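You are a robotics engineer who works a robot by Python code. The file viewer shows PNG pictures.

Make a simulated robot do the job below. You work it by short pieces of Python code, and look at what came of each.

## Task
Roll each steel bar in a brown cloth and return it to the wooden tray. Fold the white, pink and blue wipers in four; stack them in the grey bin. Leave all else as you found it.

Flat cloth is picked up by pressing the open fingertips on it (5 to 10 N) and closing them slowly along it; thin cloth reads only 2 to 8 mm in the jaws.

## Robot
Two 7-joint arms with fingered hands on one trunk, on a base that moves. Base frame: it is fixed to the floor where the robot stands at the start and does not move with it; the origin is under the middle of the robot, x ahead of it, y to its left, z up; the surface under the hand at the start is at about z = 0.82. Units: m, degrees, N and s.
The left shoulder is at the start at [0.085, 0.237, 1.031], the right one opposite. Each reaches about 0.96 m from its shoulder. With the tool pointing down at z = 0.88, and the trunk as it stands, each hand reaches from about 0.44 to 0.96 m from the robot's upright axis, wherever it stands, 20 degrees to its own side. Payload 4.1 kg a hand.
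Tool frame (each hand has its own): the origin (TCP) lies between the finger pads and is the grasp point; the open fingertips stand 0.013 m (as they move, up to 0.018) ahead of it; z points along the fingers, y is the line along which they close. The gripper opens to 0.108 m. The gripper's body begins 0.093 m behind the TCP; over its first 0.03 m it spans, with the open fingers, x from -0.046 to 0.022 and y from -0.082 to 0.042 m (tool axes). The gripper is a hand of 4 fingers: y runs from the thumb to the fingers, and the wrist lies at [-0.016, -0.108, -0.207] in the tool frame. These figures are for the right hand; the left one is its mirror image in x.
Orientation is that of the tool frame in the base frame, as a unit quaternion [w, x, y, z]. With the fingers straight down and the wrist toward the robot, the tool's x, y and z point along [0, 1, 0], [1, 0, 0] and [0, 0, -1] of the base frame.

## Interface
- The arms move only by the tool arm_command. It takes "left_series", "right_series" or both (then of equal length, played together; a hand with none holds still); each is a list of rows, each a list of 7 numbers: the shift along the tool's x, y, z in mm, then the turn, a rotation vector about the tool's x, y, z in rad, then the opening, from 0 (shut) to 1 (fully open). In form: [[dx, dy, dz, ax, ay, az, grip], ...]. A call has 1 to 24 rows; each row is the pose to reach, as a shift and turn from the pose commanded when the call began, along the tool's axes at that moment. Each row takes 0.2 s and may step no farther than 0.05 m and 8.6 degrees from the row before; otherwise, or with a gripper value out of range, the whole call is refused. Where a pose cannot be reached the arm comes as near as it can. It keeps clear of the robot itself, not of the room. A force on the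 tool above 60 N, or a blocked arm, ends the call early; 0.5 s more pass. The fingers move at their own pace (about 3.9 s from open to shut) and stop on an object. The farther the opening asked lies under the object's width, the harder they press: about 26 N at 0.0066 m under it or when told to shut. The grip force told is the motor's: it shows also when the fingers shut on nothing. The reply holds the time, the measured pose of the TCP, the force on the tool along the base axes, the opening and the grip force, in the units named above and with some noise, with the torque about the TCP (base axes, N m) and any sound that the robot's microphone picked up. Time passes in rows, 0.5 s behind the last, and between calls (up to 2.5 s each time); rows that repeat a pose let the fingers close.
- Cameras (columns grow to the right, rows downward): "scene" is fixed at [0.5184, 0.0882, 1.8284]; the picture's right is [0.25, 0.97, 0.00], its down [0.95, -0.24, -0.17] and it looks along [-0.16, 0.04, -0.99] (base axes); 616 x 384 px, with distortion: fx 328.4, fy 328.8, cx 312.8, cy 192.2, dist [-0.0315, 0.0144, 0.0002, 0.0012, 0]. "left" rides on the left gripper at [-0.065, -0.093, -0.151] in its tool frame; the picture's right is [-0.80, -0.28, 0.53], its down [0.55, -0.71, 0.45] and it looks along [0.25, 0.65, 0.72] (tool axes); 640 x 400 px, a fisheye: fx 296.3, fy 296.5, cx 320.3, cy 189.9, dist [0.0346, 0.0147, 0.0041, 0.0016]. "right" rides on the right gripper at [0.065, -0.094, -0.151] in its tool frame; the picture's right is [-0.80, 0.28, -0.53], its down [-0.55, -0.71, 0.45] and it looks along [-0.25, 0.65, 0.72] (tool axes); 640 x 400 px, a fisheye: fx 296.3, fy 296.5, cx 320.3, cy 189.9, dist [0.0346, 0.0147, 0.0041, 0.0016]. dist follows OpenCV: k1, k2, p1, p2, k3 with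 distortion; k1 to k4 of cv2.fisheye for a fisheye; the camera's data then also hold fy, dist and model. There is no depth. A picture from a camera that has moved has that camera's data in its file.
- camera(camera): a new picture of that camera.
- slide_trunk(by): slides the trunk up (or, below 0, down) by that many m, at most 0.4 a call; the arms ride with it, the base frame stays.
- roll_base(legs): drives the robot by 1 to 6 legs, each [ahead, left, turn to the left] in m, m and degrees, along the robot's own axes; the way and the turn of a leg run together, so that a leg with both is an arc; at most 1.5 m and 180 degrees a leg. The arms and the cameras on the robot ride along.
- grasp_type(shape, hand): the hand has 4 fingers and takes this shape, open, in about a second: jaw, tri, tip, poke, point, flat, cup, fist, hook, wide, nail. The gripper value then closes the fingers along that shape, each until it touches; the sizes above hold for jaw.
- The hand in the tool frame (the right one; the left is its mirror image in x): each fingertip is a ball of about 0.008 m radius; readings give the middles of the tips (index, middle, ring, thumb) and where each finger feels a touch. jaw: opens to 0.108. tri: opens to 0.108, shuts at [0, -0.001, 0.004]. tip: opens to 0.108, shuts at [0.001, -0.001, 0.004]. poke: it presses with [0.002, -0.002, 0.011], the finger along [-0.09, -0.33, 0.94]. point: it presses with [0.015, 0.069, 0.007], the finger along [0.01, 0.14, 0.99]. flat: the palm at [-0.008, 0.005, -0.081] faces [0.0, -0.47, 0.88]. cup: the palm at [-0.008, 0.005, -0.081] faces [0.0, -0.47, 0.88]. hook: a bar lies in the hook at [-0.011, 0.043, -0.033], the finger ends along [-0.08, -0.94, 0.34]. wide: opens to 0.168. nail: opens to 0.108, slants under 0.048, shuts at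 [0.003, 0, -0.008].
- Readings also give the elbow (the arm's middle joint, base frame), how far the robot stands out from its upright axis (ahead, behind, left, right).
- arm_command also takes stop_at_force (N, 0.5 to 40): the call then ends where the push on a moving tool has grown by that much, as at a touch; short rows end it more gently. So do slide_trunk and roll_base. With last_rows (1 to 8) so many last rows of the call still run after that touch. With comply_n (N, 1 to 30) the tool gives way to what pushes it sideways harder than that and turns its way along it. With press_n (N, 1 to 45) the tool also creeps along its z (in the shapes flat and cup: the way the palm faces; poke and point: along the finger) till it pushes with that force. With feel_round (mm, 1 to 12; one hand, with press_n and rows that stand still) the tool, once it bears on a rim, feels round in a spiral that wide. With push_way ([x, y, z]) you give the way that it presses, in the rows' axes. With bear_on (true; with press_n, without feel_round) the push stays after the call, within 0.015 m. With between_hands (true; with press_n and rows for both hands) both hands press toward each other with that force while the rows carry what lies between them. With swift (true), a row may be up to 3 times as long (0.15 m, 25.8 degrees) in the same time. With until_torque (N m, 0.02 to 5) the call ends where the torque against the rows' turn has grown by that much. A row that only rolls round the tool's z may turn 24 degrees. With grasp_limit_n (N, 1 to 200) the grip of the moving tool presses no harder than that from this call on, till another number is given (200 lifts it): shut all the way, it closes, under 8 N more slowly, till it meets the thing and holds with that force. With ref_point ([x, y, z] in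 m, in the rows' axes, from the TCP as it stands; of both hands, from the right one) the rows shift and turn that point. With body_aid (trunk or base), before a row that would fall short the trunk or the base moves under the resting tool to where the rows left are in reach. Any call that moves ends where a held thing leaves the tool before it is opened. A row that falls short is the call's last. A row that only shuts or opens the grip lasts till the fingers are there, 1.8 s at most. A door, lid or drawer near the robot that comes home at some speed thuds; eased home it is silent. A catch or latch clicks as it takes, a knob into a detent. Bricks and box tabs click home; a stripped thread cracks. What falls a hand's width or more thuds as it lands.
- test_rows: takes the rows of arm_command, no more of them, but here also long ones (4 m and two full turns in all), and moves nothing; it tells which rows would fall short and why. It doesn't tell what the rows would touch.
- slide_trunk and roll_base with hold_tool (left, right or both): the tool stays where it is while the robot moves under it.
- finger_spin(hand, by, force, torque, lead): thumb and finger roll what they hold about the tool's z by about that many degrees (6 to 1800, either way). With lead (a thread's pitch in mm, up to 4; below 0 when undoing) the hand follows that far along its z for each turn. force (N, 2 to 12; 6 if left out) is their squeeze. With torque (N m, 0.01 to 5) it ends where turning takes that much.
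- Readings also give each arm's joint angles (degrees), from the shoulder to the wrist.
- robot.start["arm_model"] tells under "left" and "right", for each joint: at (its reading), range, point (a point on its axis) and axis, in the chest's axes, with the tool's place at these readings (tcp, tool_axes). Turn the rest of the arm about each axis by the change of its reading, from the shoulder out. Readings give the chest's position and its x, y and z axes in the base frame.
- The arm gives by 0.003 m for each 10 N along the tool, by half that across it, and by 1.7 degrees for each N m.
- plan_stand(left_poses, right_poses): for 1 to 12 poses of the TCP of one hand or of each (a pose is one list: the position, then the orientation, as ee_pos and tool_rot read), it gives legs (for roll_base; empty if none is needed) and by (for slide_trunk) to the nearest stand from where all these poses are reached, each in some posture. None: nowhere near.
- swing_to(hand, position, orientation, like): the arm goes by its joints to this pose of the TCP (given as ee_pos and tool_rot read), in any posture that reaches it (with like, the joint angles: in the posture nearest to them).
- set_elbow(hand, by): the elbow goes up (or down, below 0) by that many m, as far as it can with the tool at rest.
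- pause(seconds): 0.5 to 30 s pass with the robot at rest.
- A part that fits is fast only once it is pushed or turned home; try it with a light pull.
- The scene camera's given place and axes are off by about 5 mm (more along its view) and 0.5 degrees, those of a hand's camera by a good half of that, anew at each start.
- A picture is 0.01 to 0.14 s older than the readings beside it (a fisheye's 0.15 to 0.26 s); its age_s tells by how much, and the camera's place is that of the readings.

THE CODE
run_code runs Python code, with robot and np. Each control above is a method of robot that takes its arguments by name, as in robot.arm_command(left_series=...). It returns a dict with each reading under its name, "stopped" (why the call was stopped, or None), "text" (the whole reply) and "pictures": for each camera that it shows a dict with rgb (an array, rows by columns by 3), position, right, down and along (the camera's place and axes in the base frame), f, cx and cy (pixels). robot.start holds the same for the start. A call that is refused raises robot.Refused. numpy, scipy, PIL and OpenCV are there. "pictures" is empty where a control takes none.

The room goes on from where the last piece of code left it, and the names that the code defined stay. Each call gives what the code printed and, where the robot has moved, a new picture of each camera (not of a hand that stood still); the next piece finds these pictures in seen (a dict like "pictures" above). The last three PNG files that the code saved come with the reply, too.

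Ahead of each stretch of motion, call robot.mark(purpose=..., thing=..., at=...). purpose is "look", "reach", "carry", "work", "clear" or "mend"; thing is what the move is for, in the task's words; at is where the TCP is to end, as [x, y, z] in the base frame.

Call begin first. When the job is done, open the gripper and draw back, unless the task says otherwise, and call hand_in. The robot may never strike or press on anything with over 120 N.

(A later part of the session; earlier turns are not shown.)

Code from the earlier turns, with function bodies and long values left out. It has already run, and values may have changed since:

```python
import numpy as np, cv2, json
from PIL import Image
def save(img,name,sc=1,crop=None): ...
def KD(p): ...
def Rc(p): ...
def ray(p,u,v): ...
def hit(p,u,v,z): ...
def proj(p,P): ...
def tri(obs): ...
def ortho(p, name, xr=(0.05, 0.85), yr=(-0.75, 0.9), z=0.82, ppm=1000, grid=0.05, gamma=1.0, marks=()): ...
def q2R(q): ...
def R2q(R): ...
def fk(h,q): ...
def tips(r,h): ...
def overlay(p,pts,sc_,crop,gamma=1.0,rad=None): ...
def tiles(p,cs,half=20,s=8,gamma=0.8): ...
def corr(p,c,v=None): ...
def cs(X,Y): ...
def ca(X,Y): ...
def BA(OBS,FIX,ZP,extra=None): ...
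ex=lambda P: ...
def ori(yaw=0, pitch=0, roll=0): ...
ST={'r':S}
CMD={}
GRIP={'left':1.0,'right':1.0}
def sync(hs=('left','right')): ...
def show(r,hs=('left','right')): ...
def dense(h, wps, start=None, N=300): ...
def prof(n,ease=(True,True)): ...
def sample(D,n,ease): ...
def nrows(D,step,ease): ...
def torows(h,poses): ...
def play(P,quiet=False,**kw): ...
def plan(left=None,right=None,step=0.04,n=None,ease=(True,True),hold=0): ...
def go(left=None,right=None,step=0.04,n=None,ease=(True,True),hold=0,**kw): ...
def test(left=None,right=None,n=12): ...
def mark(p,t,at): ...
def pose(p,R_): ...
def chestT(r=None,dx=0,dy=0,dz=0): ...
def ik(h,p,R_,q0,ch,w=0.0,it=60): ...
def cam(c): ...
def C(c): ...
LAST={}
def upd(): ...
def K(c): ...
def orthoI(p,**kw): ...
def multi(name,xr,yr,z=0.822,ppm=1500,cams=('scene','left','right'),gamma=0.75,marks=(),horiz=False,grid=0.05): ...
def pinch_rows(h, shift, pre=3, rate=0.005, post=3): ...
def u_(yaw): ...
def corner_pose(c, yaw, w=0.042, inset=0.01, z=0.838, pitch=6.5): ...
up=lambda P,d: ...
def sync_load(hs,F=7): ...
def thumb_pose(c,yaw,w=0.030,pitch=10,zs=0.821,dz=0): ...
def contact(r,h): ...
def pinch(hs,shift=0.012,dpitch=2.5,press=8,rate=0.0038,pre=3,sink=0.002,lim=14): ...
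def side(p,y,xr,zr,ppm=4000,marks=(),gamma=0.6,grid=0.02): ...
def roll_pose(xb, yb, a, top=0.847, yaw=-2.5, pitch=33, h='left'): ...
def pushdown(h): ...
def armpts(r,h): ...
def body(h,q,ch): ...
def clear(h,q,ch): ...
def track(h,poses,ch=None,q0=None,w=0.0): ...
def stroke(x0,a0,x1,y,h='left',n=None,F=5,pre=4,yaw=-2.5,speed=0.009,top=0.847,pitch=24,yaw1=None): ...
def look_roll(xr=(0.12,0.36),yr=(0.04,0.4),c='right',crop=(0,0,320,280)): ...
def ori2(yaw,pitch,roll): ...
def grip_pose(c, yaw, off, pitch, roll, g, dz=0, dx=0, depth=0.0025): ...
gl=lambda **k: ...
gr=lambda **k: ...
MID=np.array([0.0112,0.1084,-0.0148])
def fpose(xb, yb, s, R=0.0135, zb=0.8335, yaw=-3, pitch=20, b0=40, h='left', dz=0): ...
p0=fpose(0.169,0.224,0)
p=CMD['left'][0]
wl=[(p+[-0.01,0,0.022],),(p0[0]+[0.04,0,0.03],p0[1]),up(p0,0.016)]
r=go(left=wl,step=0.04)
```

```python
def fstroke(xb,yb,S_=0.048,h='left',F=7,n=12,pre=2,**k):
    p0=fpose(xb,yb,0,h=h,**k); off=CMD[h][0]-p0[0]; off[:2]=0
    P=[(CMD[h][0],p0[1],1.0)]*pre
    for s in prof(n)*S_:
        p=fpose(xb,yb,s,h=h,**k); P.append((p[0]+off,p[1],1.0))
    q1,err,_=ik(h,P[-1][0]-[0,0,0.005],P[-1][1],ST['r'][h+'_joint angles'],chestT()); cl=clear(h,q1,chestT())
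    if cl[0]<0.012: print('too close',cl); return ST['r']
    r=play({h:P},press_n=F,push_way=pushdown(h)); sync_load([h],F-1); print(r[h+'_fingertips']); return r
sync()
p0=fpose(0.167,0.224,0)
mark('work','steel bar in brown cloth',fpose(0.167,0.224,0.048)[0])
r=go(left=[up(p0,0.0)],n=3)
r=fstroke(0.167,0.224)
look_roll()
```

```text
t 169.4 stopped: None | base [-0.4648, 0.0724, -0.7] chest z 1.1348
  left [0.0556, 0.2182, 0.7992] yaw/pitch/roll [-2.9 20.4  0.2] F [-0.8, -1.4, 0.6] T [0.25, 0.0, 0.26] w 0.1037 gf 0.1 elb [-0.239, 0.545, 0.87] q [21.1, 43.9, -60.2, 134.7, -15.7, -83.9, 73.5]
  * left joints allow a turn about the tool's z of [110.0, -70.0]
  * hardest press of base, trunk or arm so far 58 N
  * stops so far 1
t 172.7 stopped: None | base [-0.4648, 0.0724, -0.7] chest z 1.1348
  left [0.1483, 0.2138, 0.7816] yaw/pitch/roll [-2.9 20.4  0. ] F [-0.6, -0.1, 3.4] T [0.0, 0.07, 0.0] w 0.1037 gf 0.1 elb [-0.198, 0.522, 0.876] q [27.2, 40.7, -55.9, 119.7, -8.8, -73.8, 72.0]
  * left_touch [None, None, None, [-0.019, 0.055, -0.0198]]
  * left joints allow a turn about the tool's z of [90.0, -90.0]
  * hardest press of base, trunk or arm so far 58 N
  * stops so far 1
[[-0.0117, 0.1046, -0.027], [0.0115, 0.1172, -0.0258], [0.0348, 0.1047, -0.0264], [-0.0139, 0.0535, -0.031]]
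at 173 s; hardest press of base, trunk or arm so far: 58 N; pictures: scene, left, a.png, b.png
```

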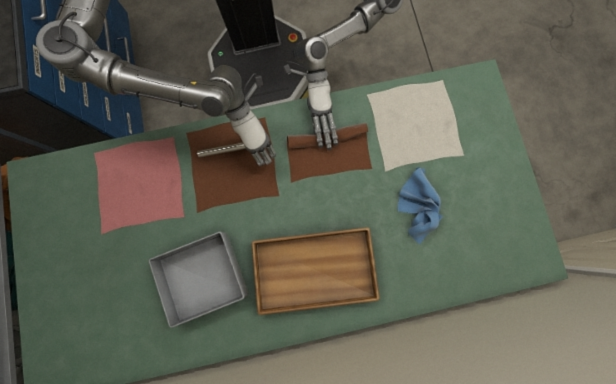

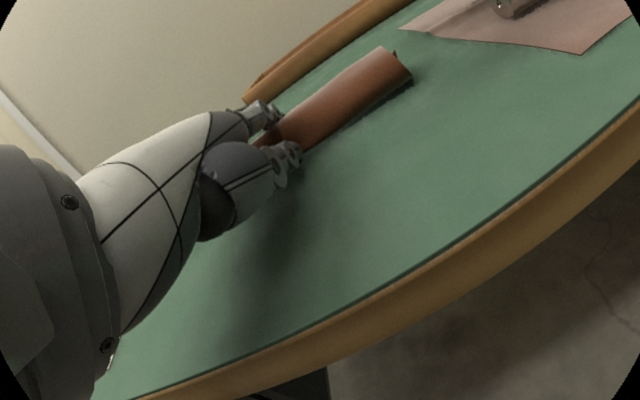

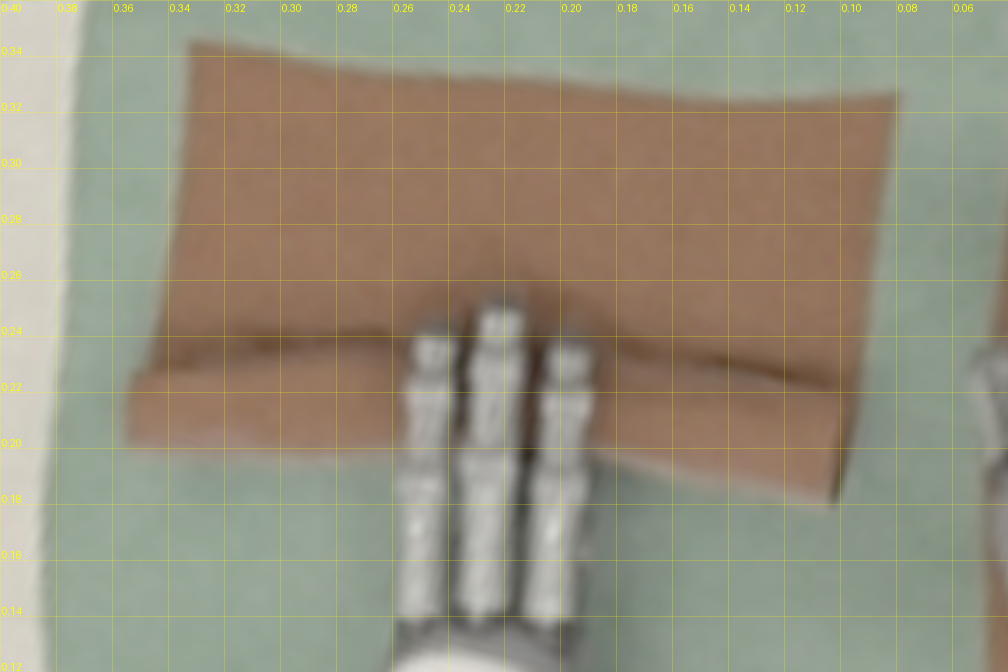

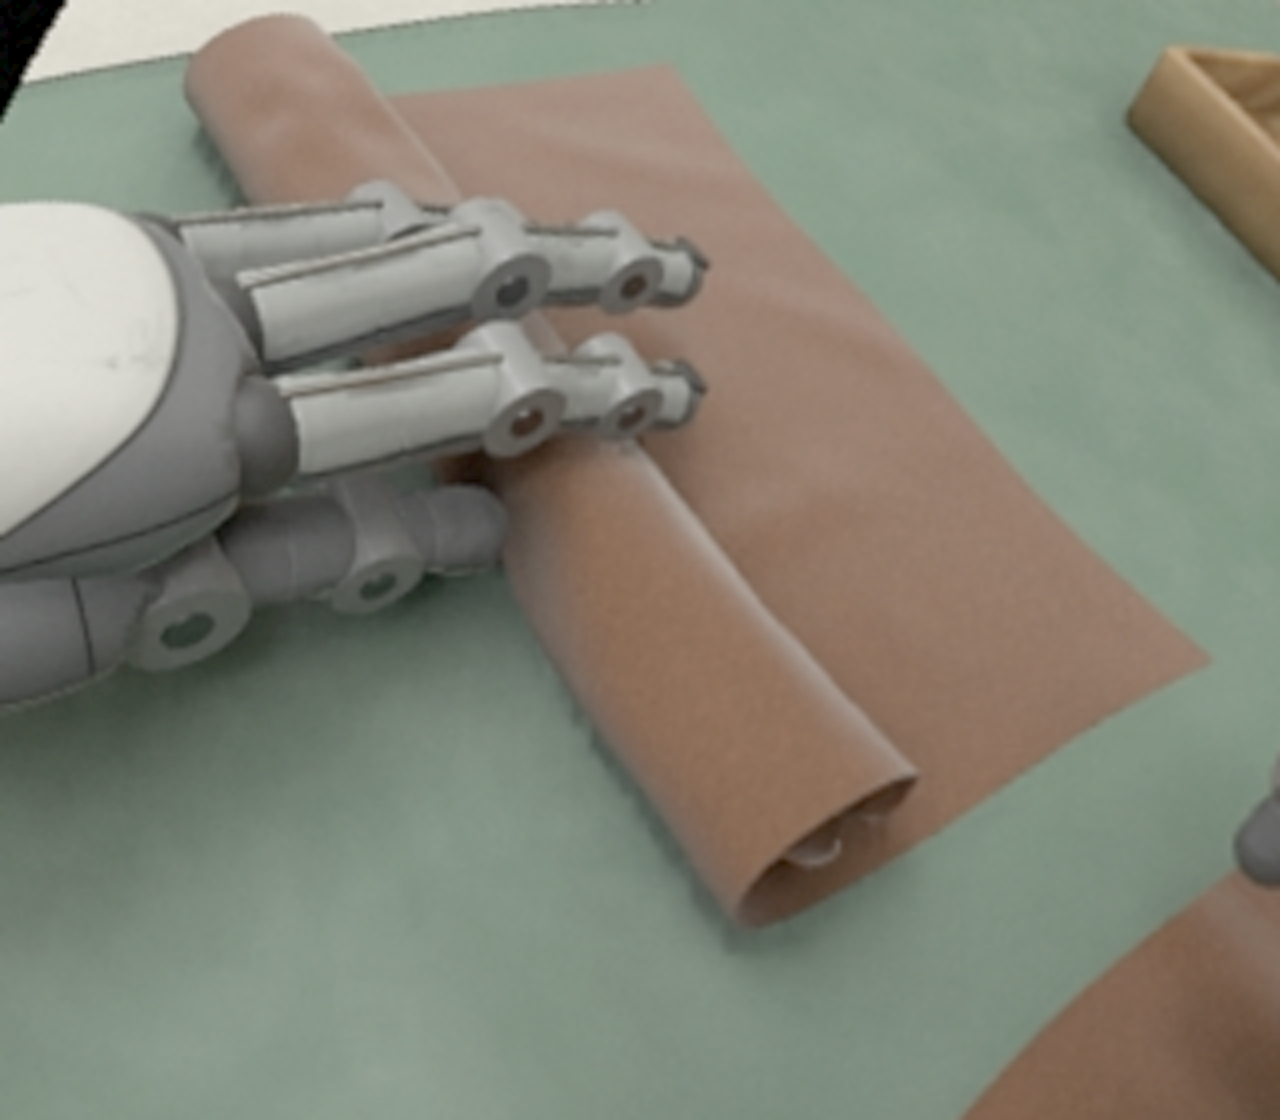

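```python
def next_stroke(xb,yb,h='left',S_=0.046,F=6,R=0.0145,zb=0.8345,**k):
    p0=fpose(xb,yb,0,h=h,R=R,zb=zb,**k); p=CMD[h][0]
    mark('work','steel bar in brown cloth',fpose(xb,yb,S_,h=h,R=R,zb=zb,**k)[0])
    top=p0[0][2]+0.014
    go(**{h:[(np.array([p[0]-0.002,p[1],top]),p0[1]),(np.array([p0[0][0]+0.004,p0[0][1],top]),),up(p0,-0.001)]},n=7,quiet=True)
    return fstroke(xb,yb,S_=S_,h=h,F=F,R=R,zb=zb,**k)
r=next_stroke(0.213,0.222)
look_roll()
```

```text
t 177.8 stopped: None | base [-0.4648, 0.0724, -0.7] chest z 1.1341
  left [0.1908, 0.2114, 0.782] yaw/pitch/roll [-3.1 20.5 -0.1] F [-1.0, 0.9, 7.2] T [-0.34, -0.33, -0.09] w 0.0 gf 0.1 elb [-0.179, 0.506, 0.878] q [30.2, 38.4, -53.5, 112.8, -5.9, -69.9, 69.7]
  * left_touch [[-0.0119, 0.084, -0.0362], None, None, None]
  * left joints allow a turn about the tool's z of [80.0, -100.0]
  * hardest press of base, trunk or arm so far 58 N
  * stops so far 1
[[-0.0119, 0.1058, -0.0289], [0.0125, 0.1151, -0.0204], [0.0348, 0.1047, -0.0264], [-0.0139, 0.0535, -0.031]]
at 178 s; hardest press of base, trunk or arm so far: 58 N; pictures: scene, left, a.png, b.png
```

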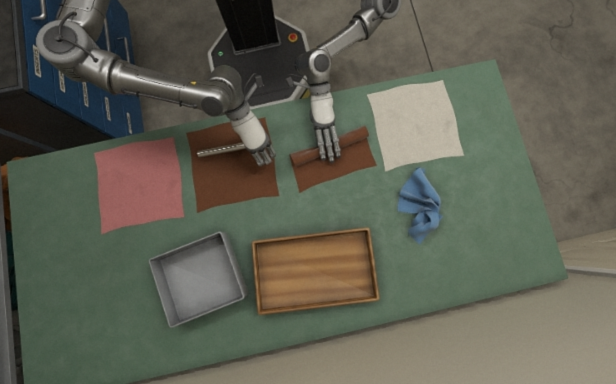

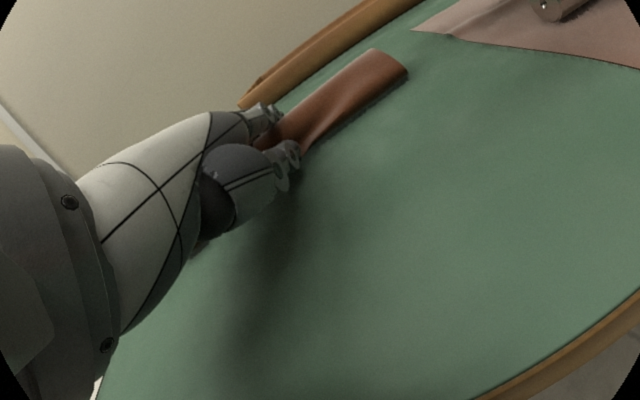

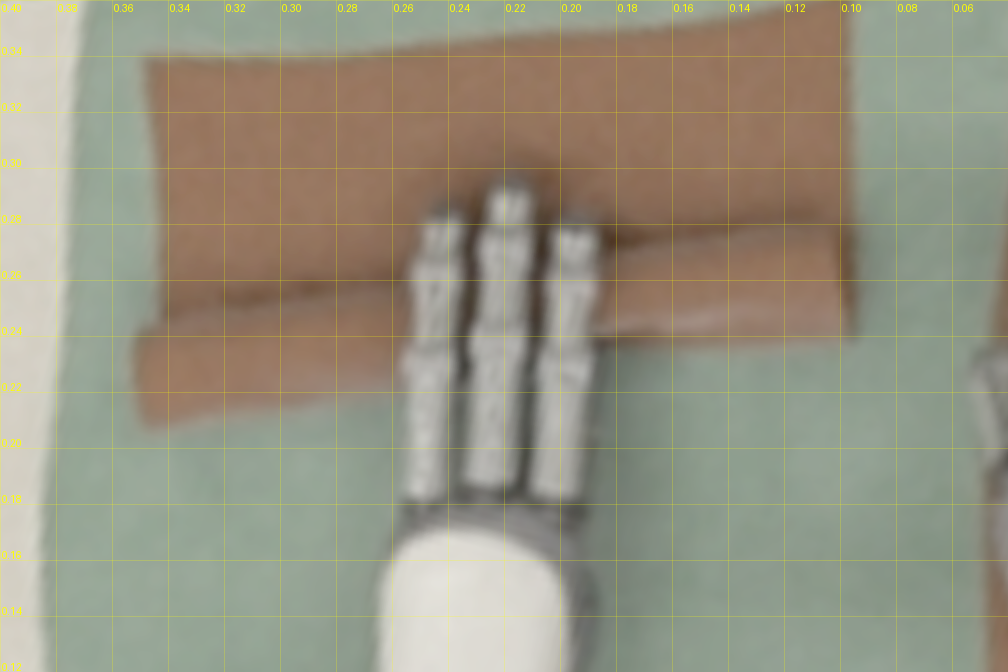

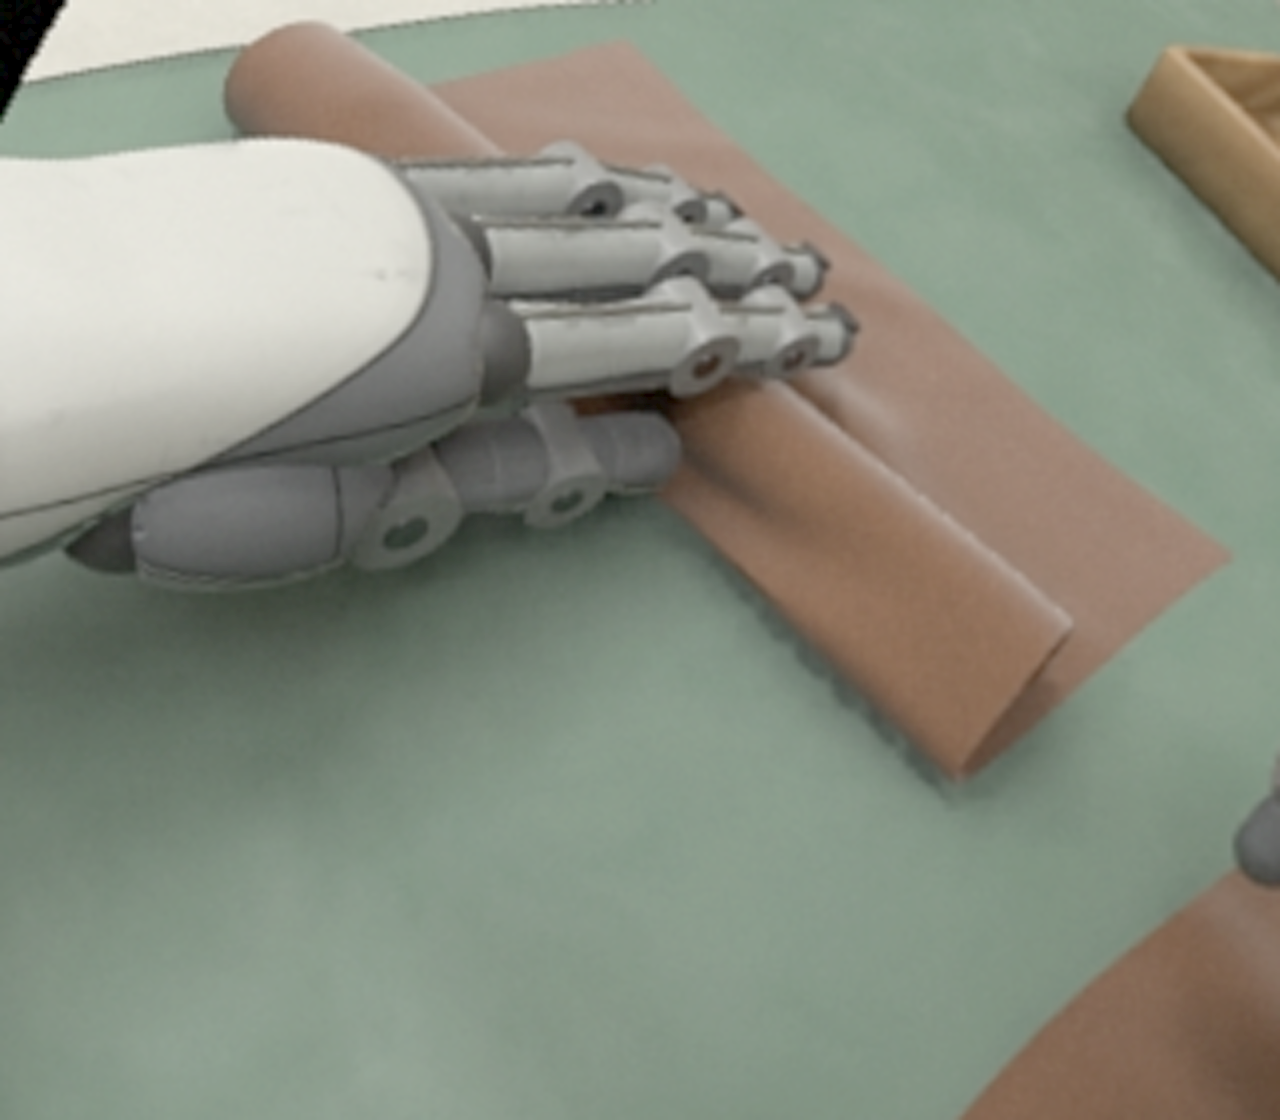

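```python
def tpose(xb,yb,s,R=0.015,zb=0.835,yaw=-3,pitch=-3,b0=58,h='left',w=0.07,dz=0):
    # jaw shape: the thumb's pad rolls the bar by s, from b0 degrees behind its top
    R_=ori(yaw,pitch); rho=R+0.009; b=np.radians(b0)-s/rho
    tip=np.array([xb,yb,zb+dz+rho*np.cos(b)])+u_(yaw)*(s-rho*np.sin(b))
    return tip-R_@np.array([0.004 if h=='left' else -0.004,-(w/2+0.008),0.003]),R_,w/0.108
def tstroke(xb,yb,S_=0.028,h='left',F=5,n=8,pre=1,lift=True,**k):
    p0=tpose(xb,yb,0,h=h,**k); p=CMD[h][0]
    mark('work','steel bar in brown cloth',tpose(xb,yb,S_,h=h,**k)[0])
    back=-u_(k.get('yaw',-3))
    if lift:
        top=p0[0][2]+0.022
        go(**{h:[(np.array([p[0],p[1],max(top,p[2])])+back*0.004,p0[1],p0[2]),(np.array([p0[0][0],p0[0][1],top-0.004])+back*0.003,),(p0[0]+back*0.001,)]},step=0.016,quiet=True)
    P=[p0]*pre+[tpose(xb,yb,s,h=h,**k) for s in prof(n)*S_]
    r=play({h:P},press_n=F,push_way=pushdown(h)); sync_load([h],F-1); return r
p=CMD['left'][0]; p0=tpose(0.246,0.226,0,yaw=7)
mark('mend','steel bar in brown cloth',p0[0])
r=go(left=[(p+[-0.004,0,0.03],),(p0[0]+[-0.003,0,0.032],p0[1])],step=0.04,quiet=True)
r=robot.grasp_type(shape='jaw',hand='left');ST['r']=r;sync();GRIP['left']=1.0
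r=go(left=[(None,None,p0[2])],n=1)
LAST['left']=cam('left');look_roll(xr=(0.18,0.40))
multi('c.png',(0.18,0.32),(0.08,0.38),z=0.835,ppm=3500,grid=0.02,gamma=0.55,cams=('left','right'))
```

```text
t 182.6 stopped: None | base [-0.4648, 0.0724, -0.7] chest z 1.1335
  left [0.2682, 0.2259, 0.8762] yaw/pitch/roll [ 7.  -3.6  0.2] F [0.9, 0.2, -0.3] T [-0.1, 0.11, -0.03] w 0.069 gf 0.1 elb [-0.062, 0.452, 0.972] q [52.9, 34.3, -43.0, 98.0, 32.8, -92.9, 60.9]
  * left_mean force [0.92, 0.27, -0.4]
  * right_mean force [-0.43, 0.59, -1.12]
  * left joints allow a turn about the tool's z of [130.0, -120.0]
  * hardest press of base, trunk or arm so far 58 N
  * stops so far 1
at 183 s; hardest press of base, trunk or arm so far: 58 N; pictures: scene, left, a.png, b.png, c.png
```

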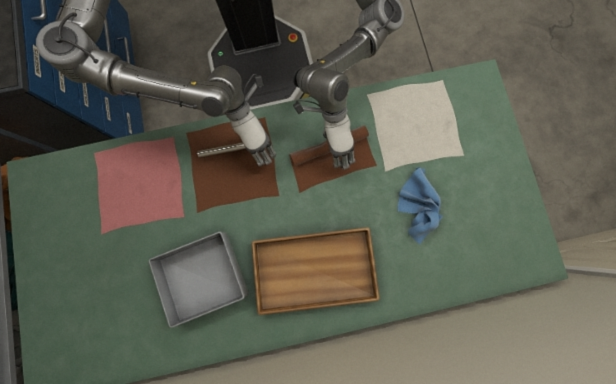

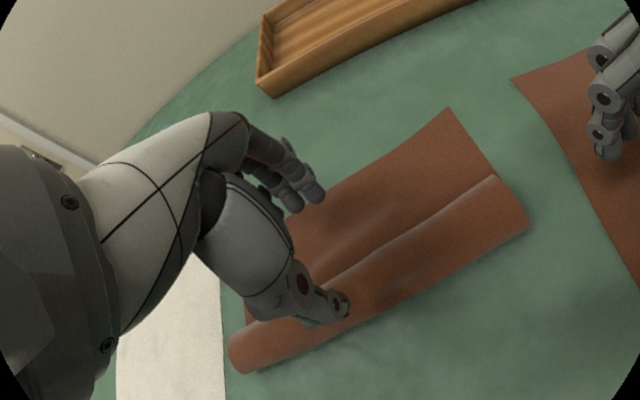

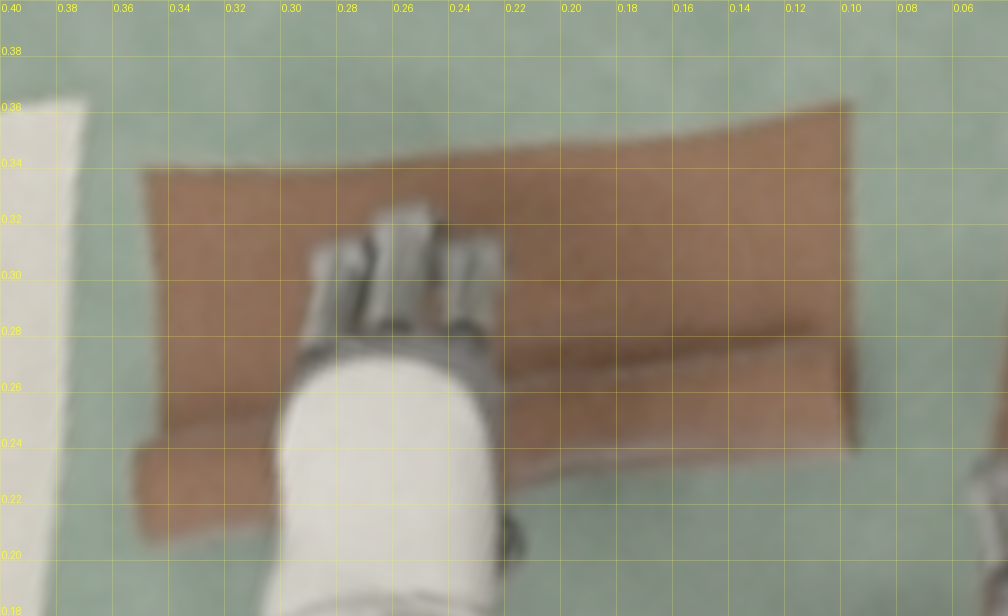

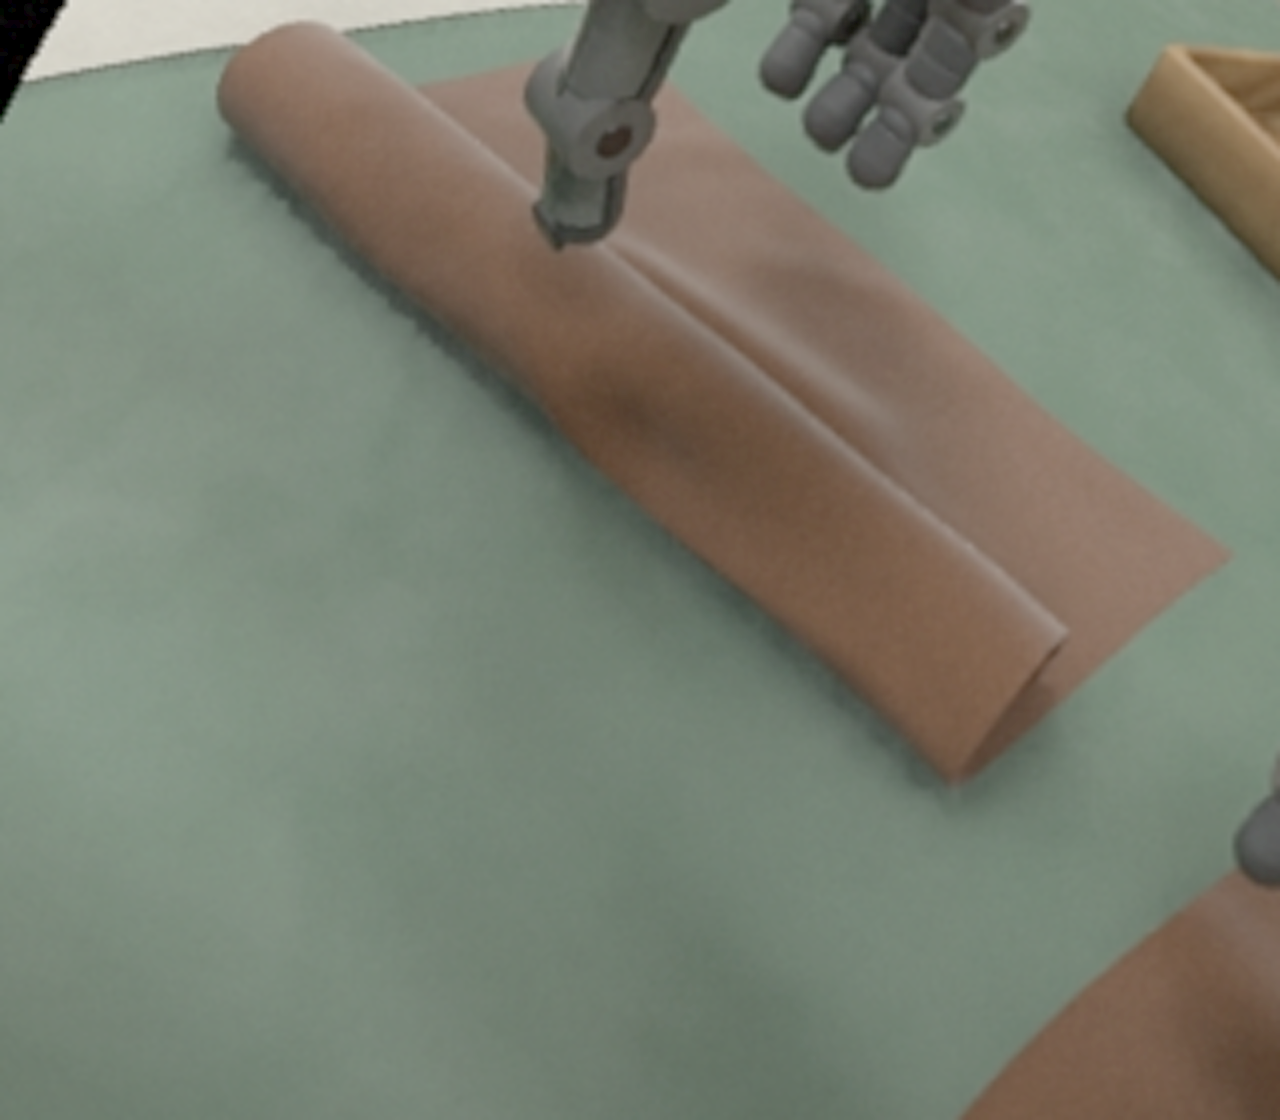

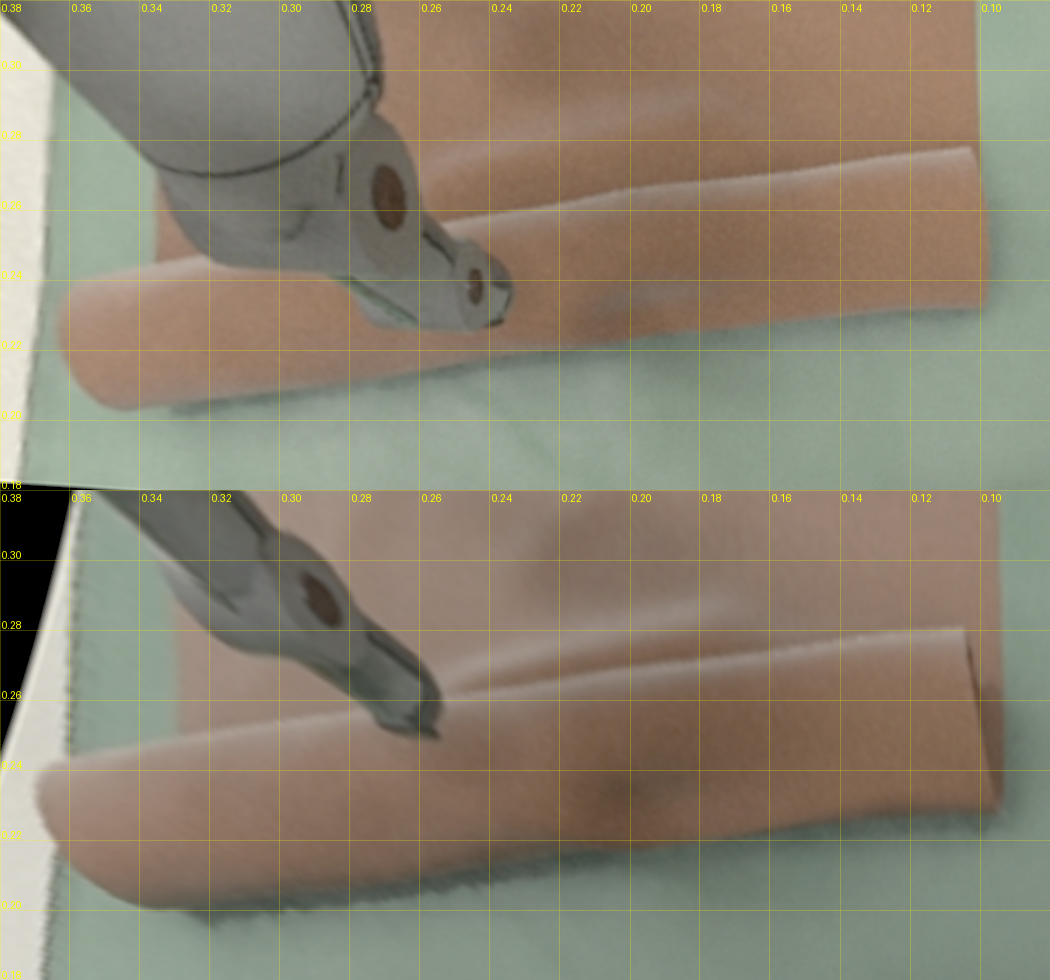

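```python
sync()
p0=tpose(0.246,0.228,0,yaw=7)
r=go(left=[(p0[0]-u_(7)*0.001,p0[1],p0[2])],n=4)
r=tstroke(0.246,0.228,yaw=7,lift=False,pre=2)
look_roll(xr=(0.18,0.40))
```

```text
t 183.8 stopped: None | base [-0.4648, 0.0724, -0.7] chest z 1.1345
  left [0.2685, 0.2261, 0.8488] yaw/pitch/roll [ 7.1 -3.2 -0. ] F [2.5, 1.3, 0.7] T [-0.15, 0.45, 0.08] w 0.0696 gf 0.1 elb [-0.07, 0.454, 0.962] q [51.0, 34.2, -44.9, 97.0, 30.8, -89.6, 61.7]
  * left joints allow a turn about the tool's z of [130.0, -120.0]
  * hardest press of base, trunk or arm so far 58 N
  * stops so far 1
t 186.3 stopped: None | base [-0.4648, 0.0724, -0.7] chest z 1.1345
  left [0.321, 0.2329, 0.8548] yaw/pitch/roll [ 7.1 -3.9  0.1] F [1.3, 3.2, 7.9] T [-0.44, 0.52, -0.13] w 0.0677 gf 0.1 elb [-0.047, 0.43, 0.984] q [56.3, 31.6, -44.8, 83.7, 33.6, -84.0, 56.0]
  * left_touch [None, None, None, [0.0008, -0.0454, 0.0118]]
  * left joints allow a turn about the tool's z of [90.0, -80.0]
  * hardest press of base, trunk or arm so far 58 N
  * stops so far 1
at 186 s; hardest press of base, trunk or arm so far: 58 N; pictures: scene, left, a.png, b.png
```

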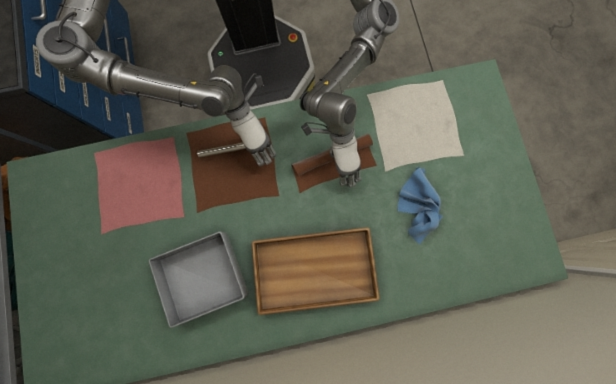

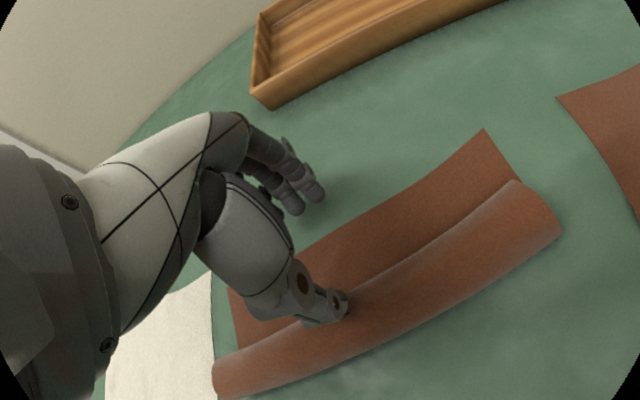

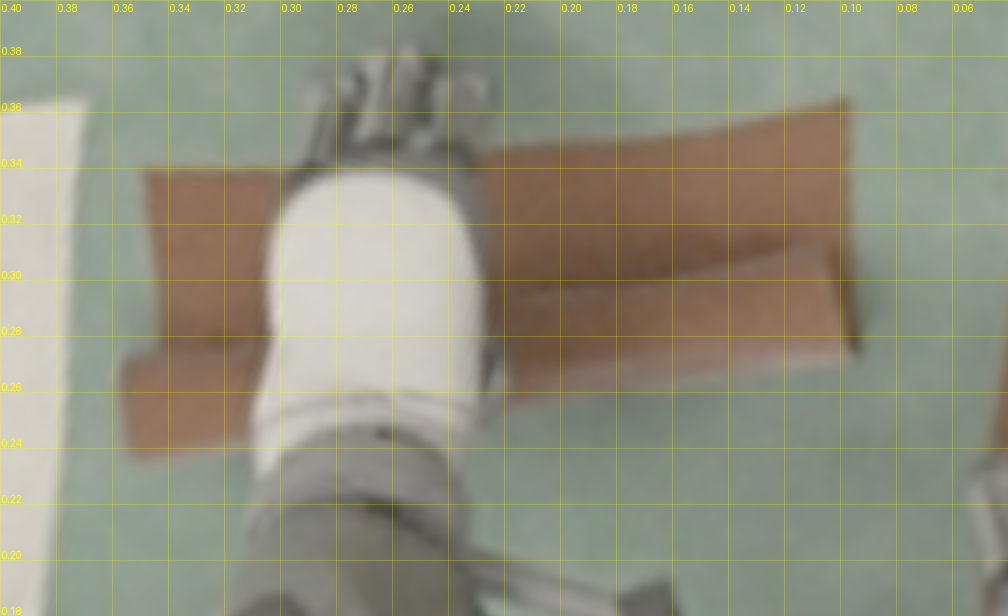

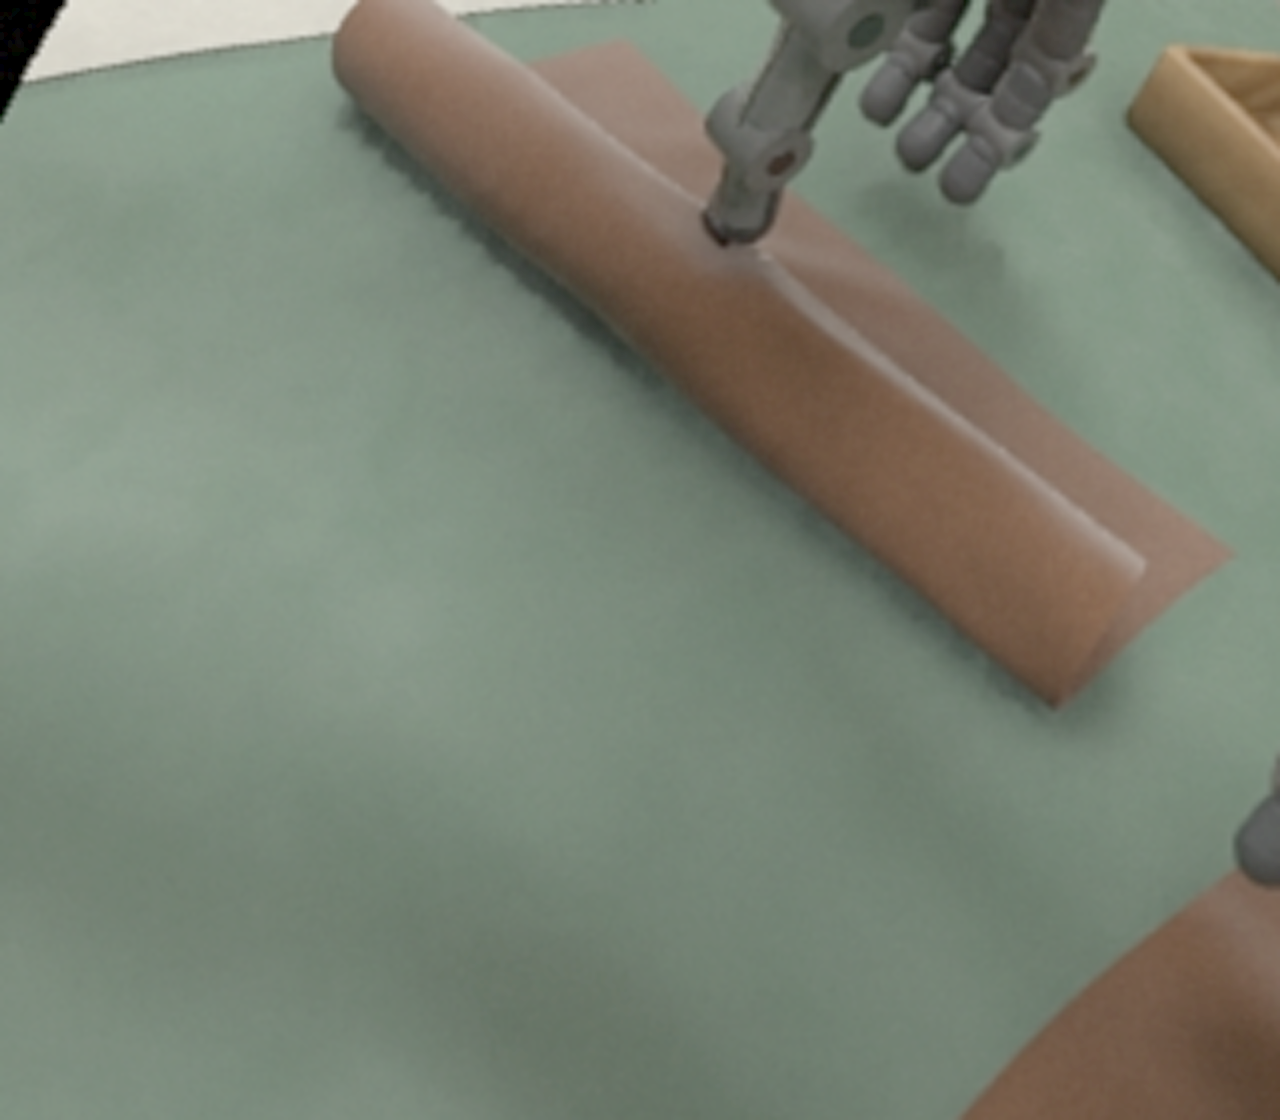

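```python
r=tstroke(0.275,0.231,yaw=7,R=0.014,zb=0.834)
r=tstroke(0.304,0.235,yaw=7,R=0.014,zb=0.834)
look_roll(xr=(0.22,0.44))
```

```text
t 190.4 stopped: None | base [-0.4647, 0.0724, -0.7] chest z 1.1344
  left [0.3507, 0.2366, 0.8556] yaw/pitch/roll [ 6.9 -2.9  0.2] F [2.4, 2.5, 9.3] T [-0.28, 0.58, -0.17] w 0.0636 gf 0.1 elb [-0.036, 0.413, 0.994] q [58.8, 29.7, -44.7, 76.0, 33.3, -80.1, 52.9]
  * left_touch [None, None, None, [-0.0014, -0.0375, 0.0117]]
  * left joints allow a turn about the tool's z of [80.0, -70.0]
  * hardest press of base, trunk or arm so far 58 N
  * stops so far 1
t 195.1 stopped: None | base [-0.4648, 0.0724, -0.7] chest z 1.1345
  left [0.3799, 0.2387, 0.8558] yaw/pitch/roll [ 7.1 -3.  -0.2] F [-0.3, -1.1, 8.3] T [-0.18, 0.47, 0.04] w 0.0692 gf 0.0 elb [-0.024, 0.391, 1.007] q [62.0, 27.0, -44.5, 66.3, 34.4, -75.9, 49.2]
  * left joints allow a turn about the tool's z of [70.0, -50.0]
  * hardest press of base, trunk or arm so far 58 N
  * stops so far 1
at 195 s; hardest press of base, trunk or arm so far: 58 N; pictures: scene, left, a.png, b.png
```

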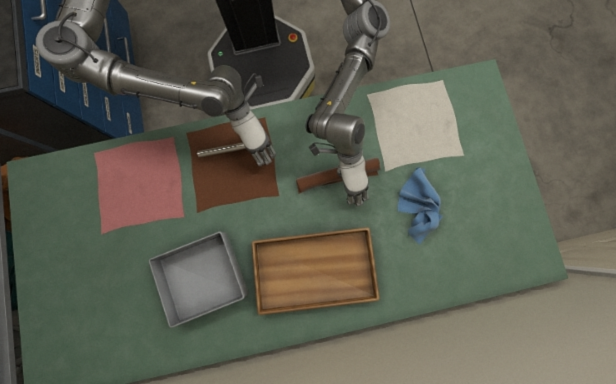

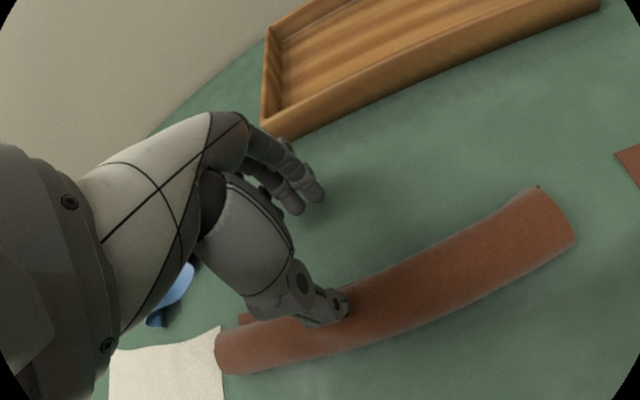

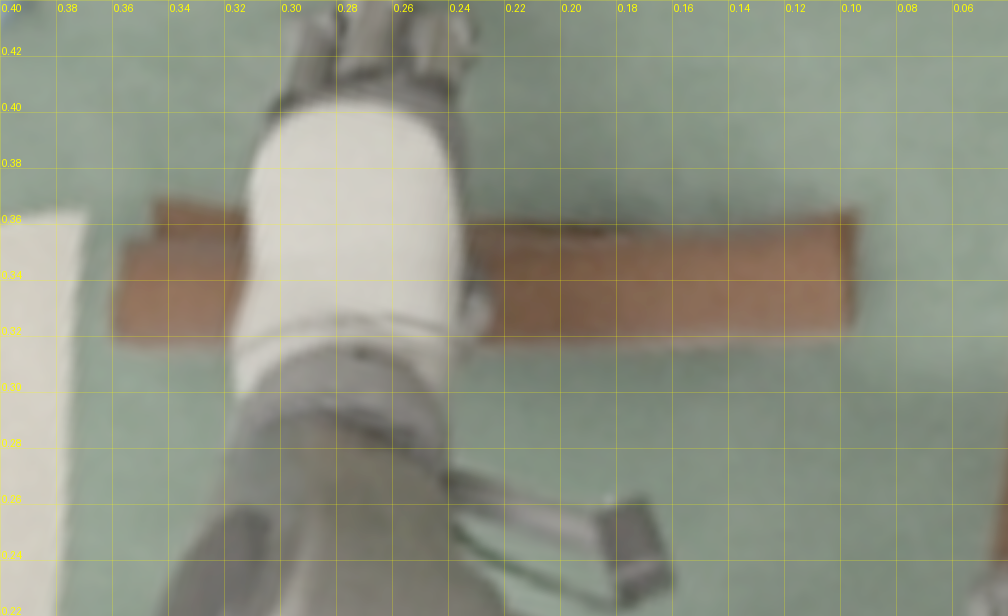

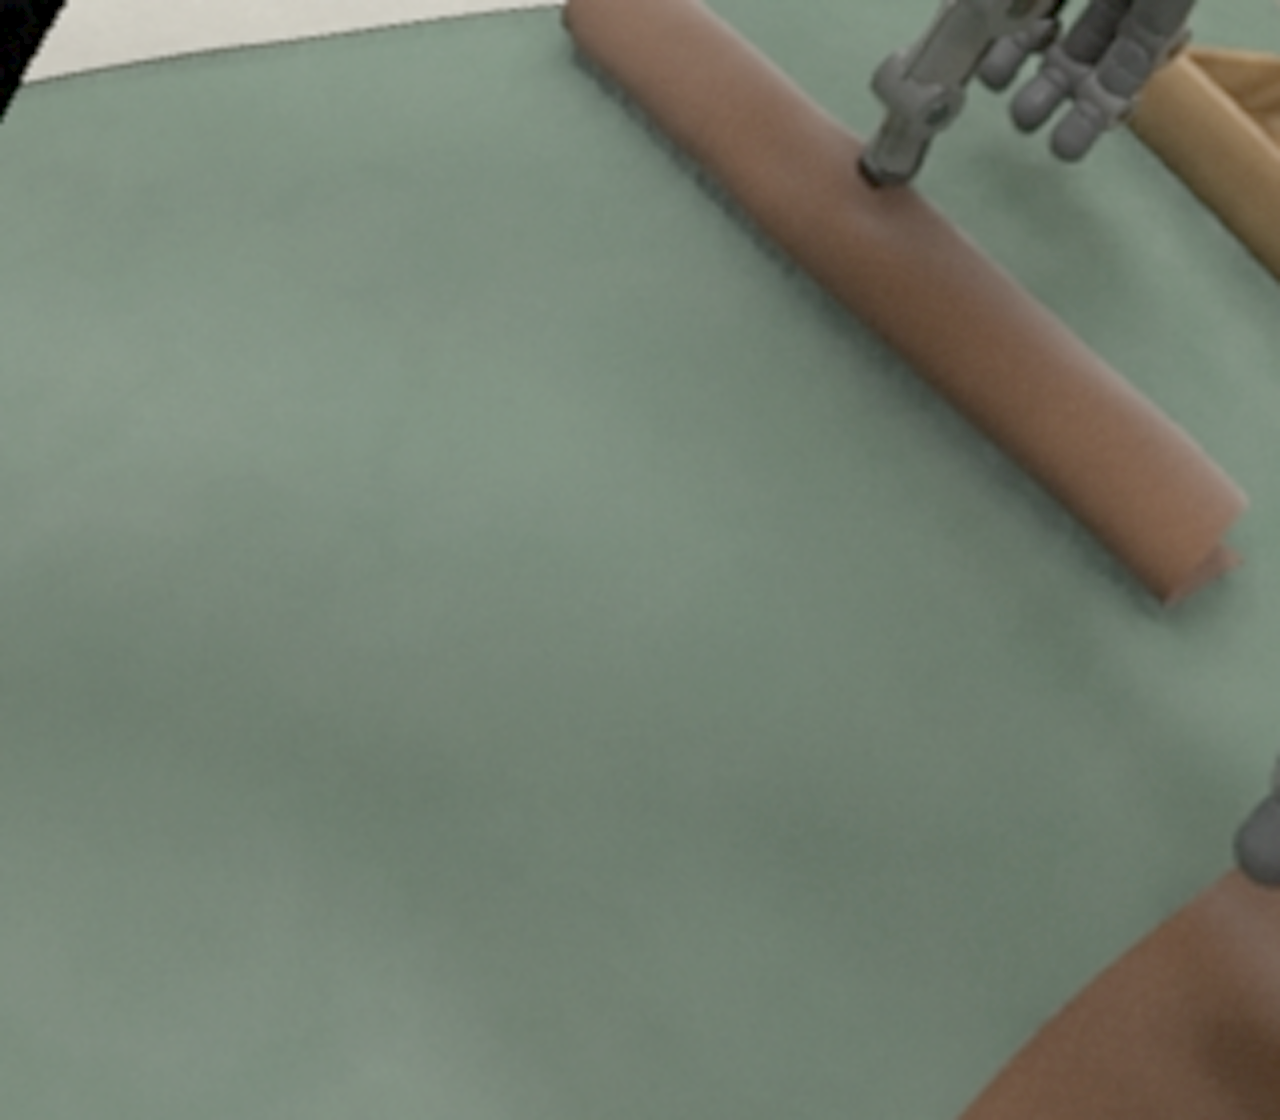

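```python
r=tstroke(0.336,0.228,yaw=0,R=0.0145,zb=0.8345,S_=0.028)
mark('clear','rolled steel bar',(0.37,0.228,0.885))
p=CMD['left'][0]
r=go(left=[(p+[0,0,0.018],),((0.372,0.226,0.885),ori(0,0),0.62)],step=0.02)
LAST['left']=cam('left');look_roll(xr=(0.28,0.44))
multi('c.png',(0.31,0.42),(0.06,0.40),z=0.835,ppm=3500,grid=0.02,gamma=0.55,cams=('left','right'))
```

```text
t 199.4 stopped: None | base [-0.4648, 0.0724, -0.7] chest z 1.1346
  left [0.4111, 0.2259, 0.8539] yaw/pitch/roll [-0.2 -3.2  0.3] F [-0.6, 4.4, 13.3] T [-0.38, 0.65, -0.27] w 0.0674 gf 0.0 elb [-0.009, 0.354, 1.03] q [67.2, 22.9, -45.3, 52.6, 39.5, -68.0, 37.2]
  * left joints allow a turn about the tool's z of [40.0, -40.0]
  * hardest press of base, trunk or arm so far 58 N
  * stops so far 1
t 201.1 stopped: None | base [-0.4648, 0.0724, -0.7] chest z 1.1345
  left [0.3713, 0.2257, 0.8782] yaw/pitch/roll [ 0.3  0.8 -0.2] F [1.1, 1.0, -0.7] T [-0.13, 0.17, -0.09] w 0.0676 gf 0.1 elb [-0.032, 0.406, 1.0] q [60.0, 28.8, -42.6, 74.4, 33.2, -75.6, 45.6]
  * left joints allow a turn about the tool's z of [70.0, -70.0]
  * hardest press of base, trunk or arm so far 58 N
  * stops so far 1
at 201 s; hardest press of base, trunk or arm so far: 58 N; pictures: scene, left, a.png, b.png, c.png
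```

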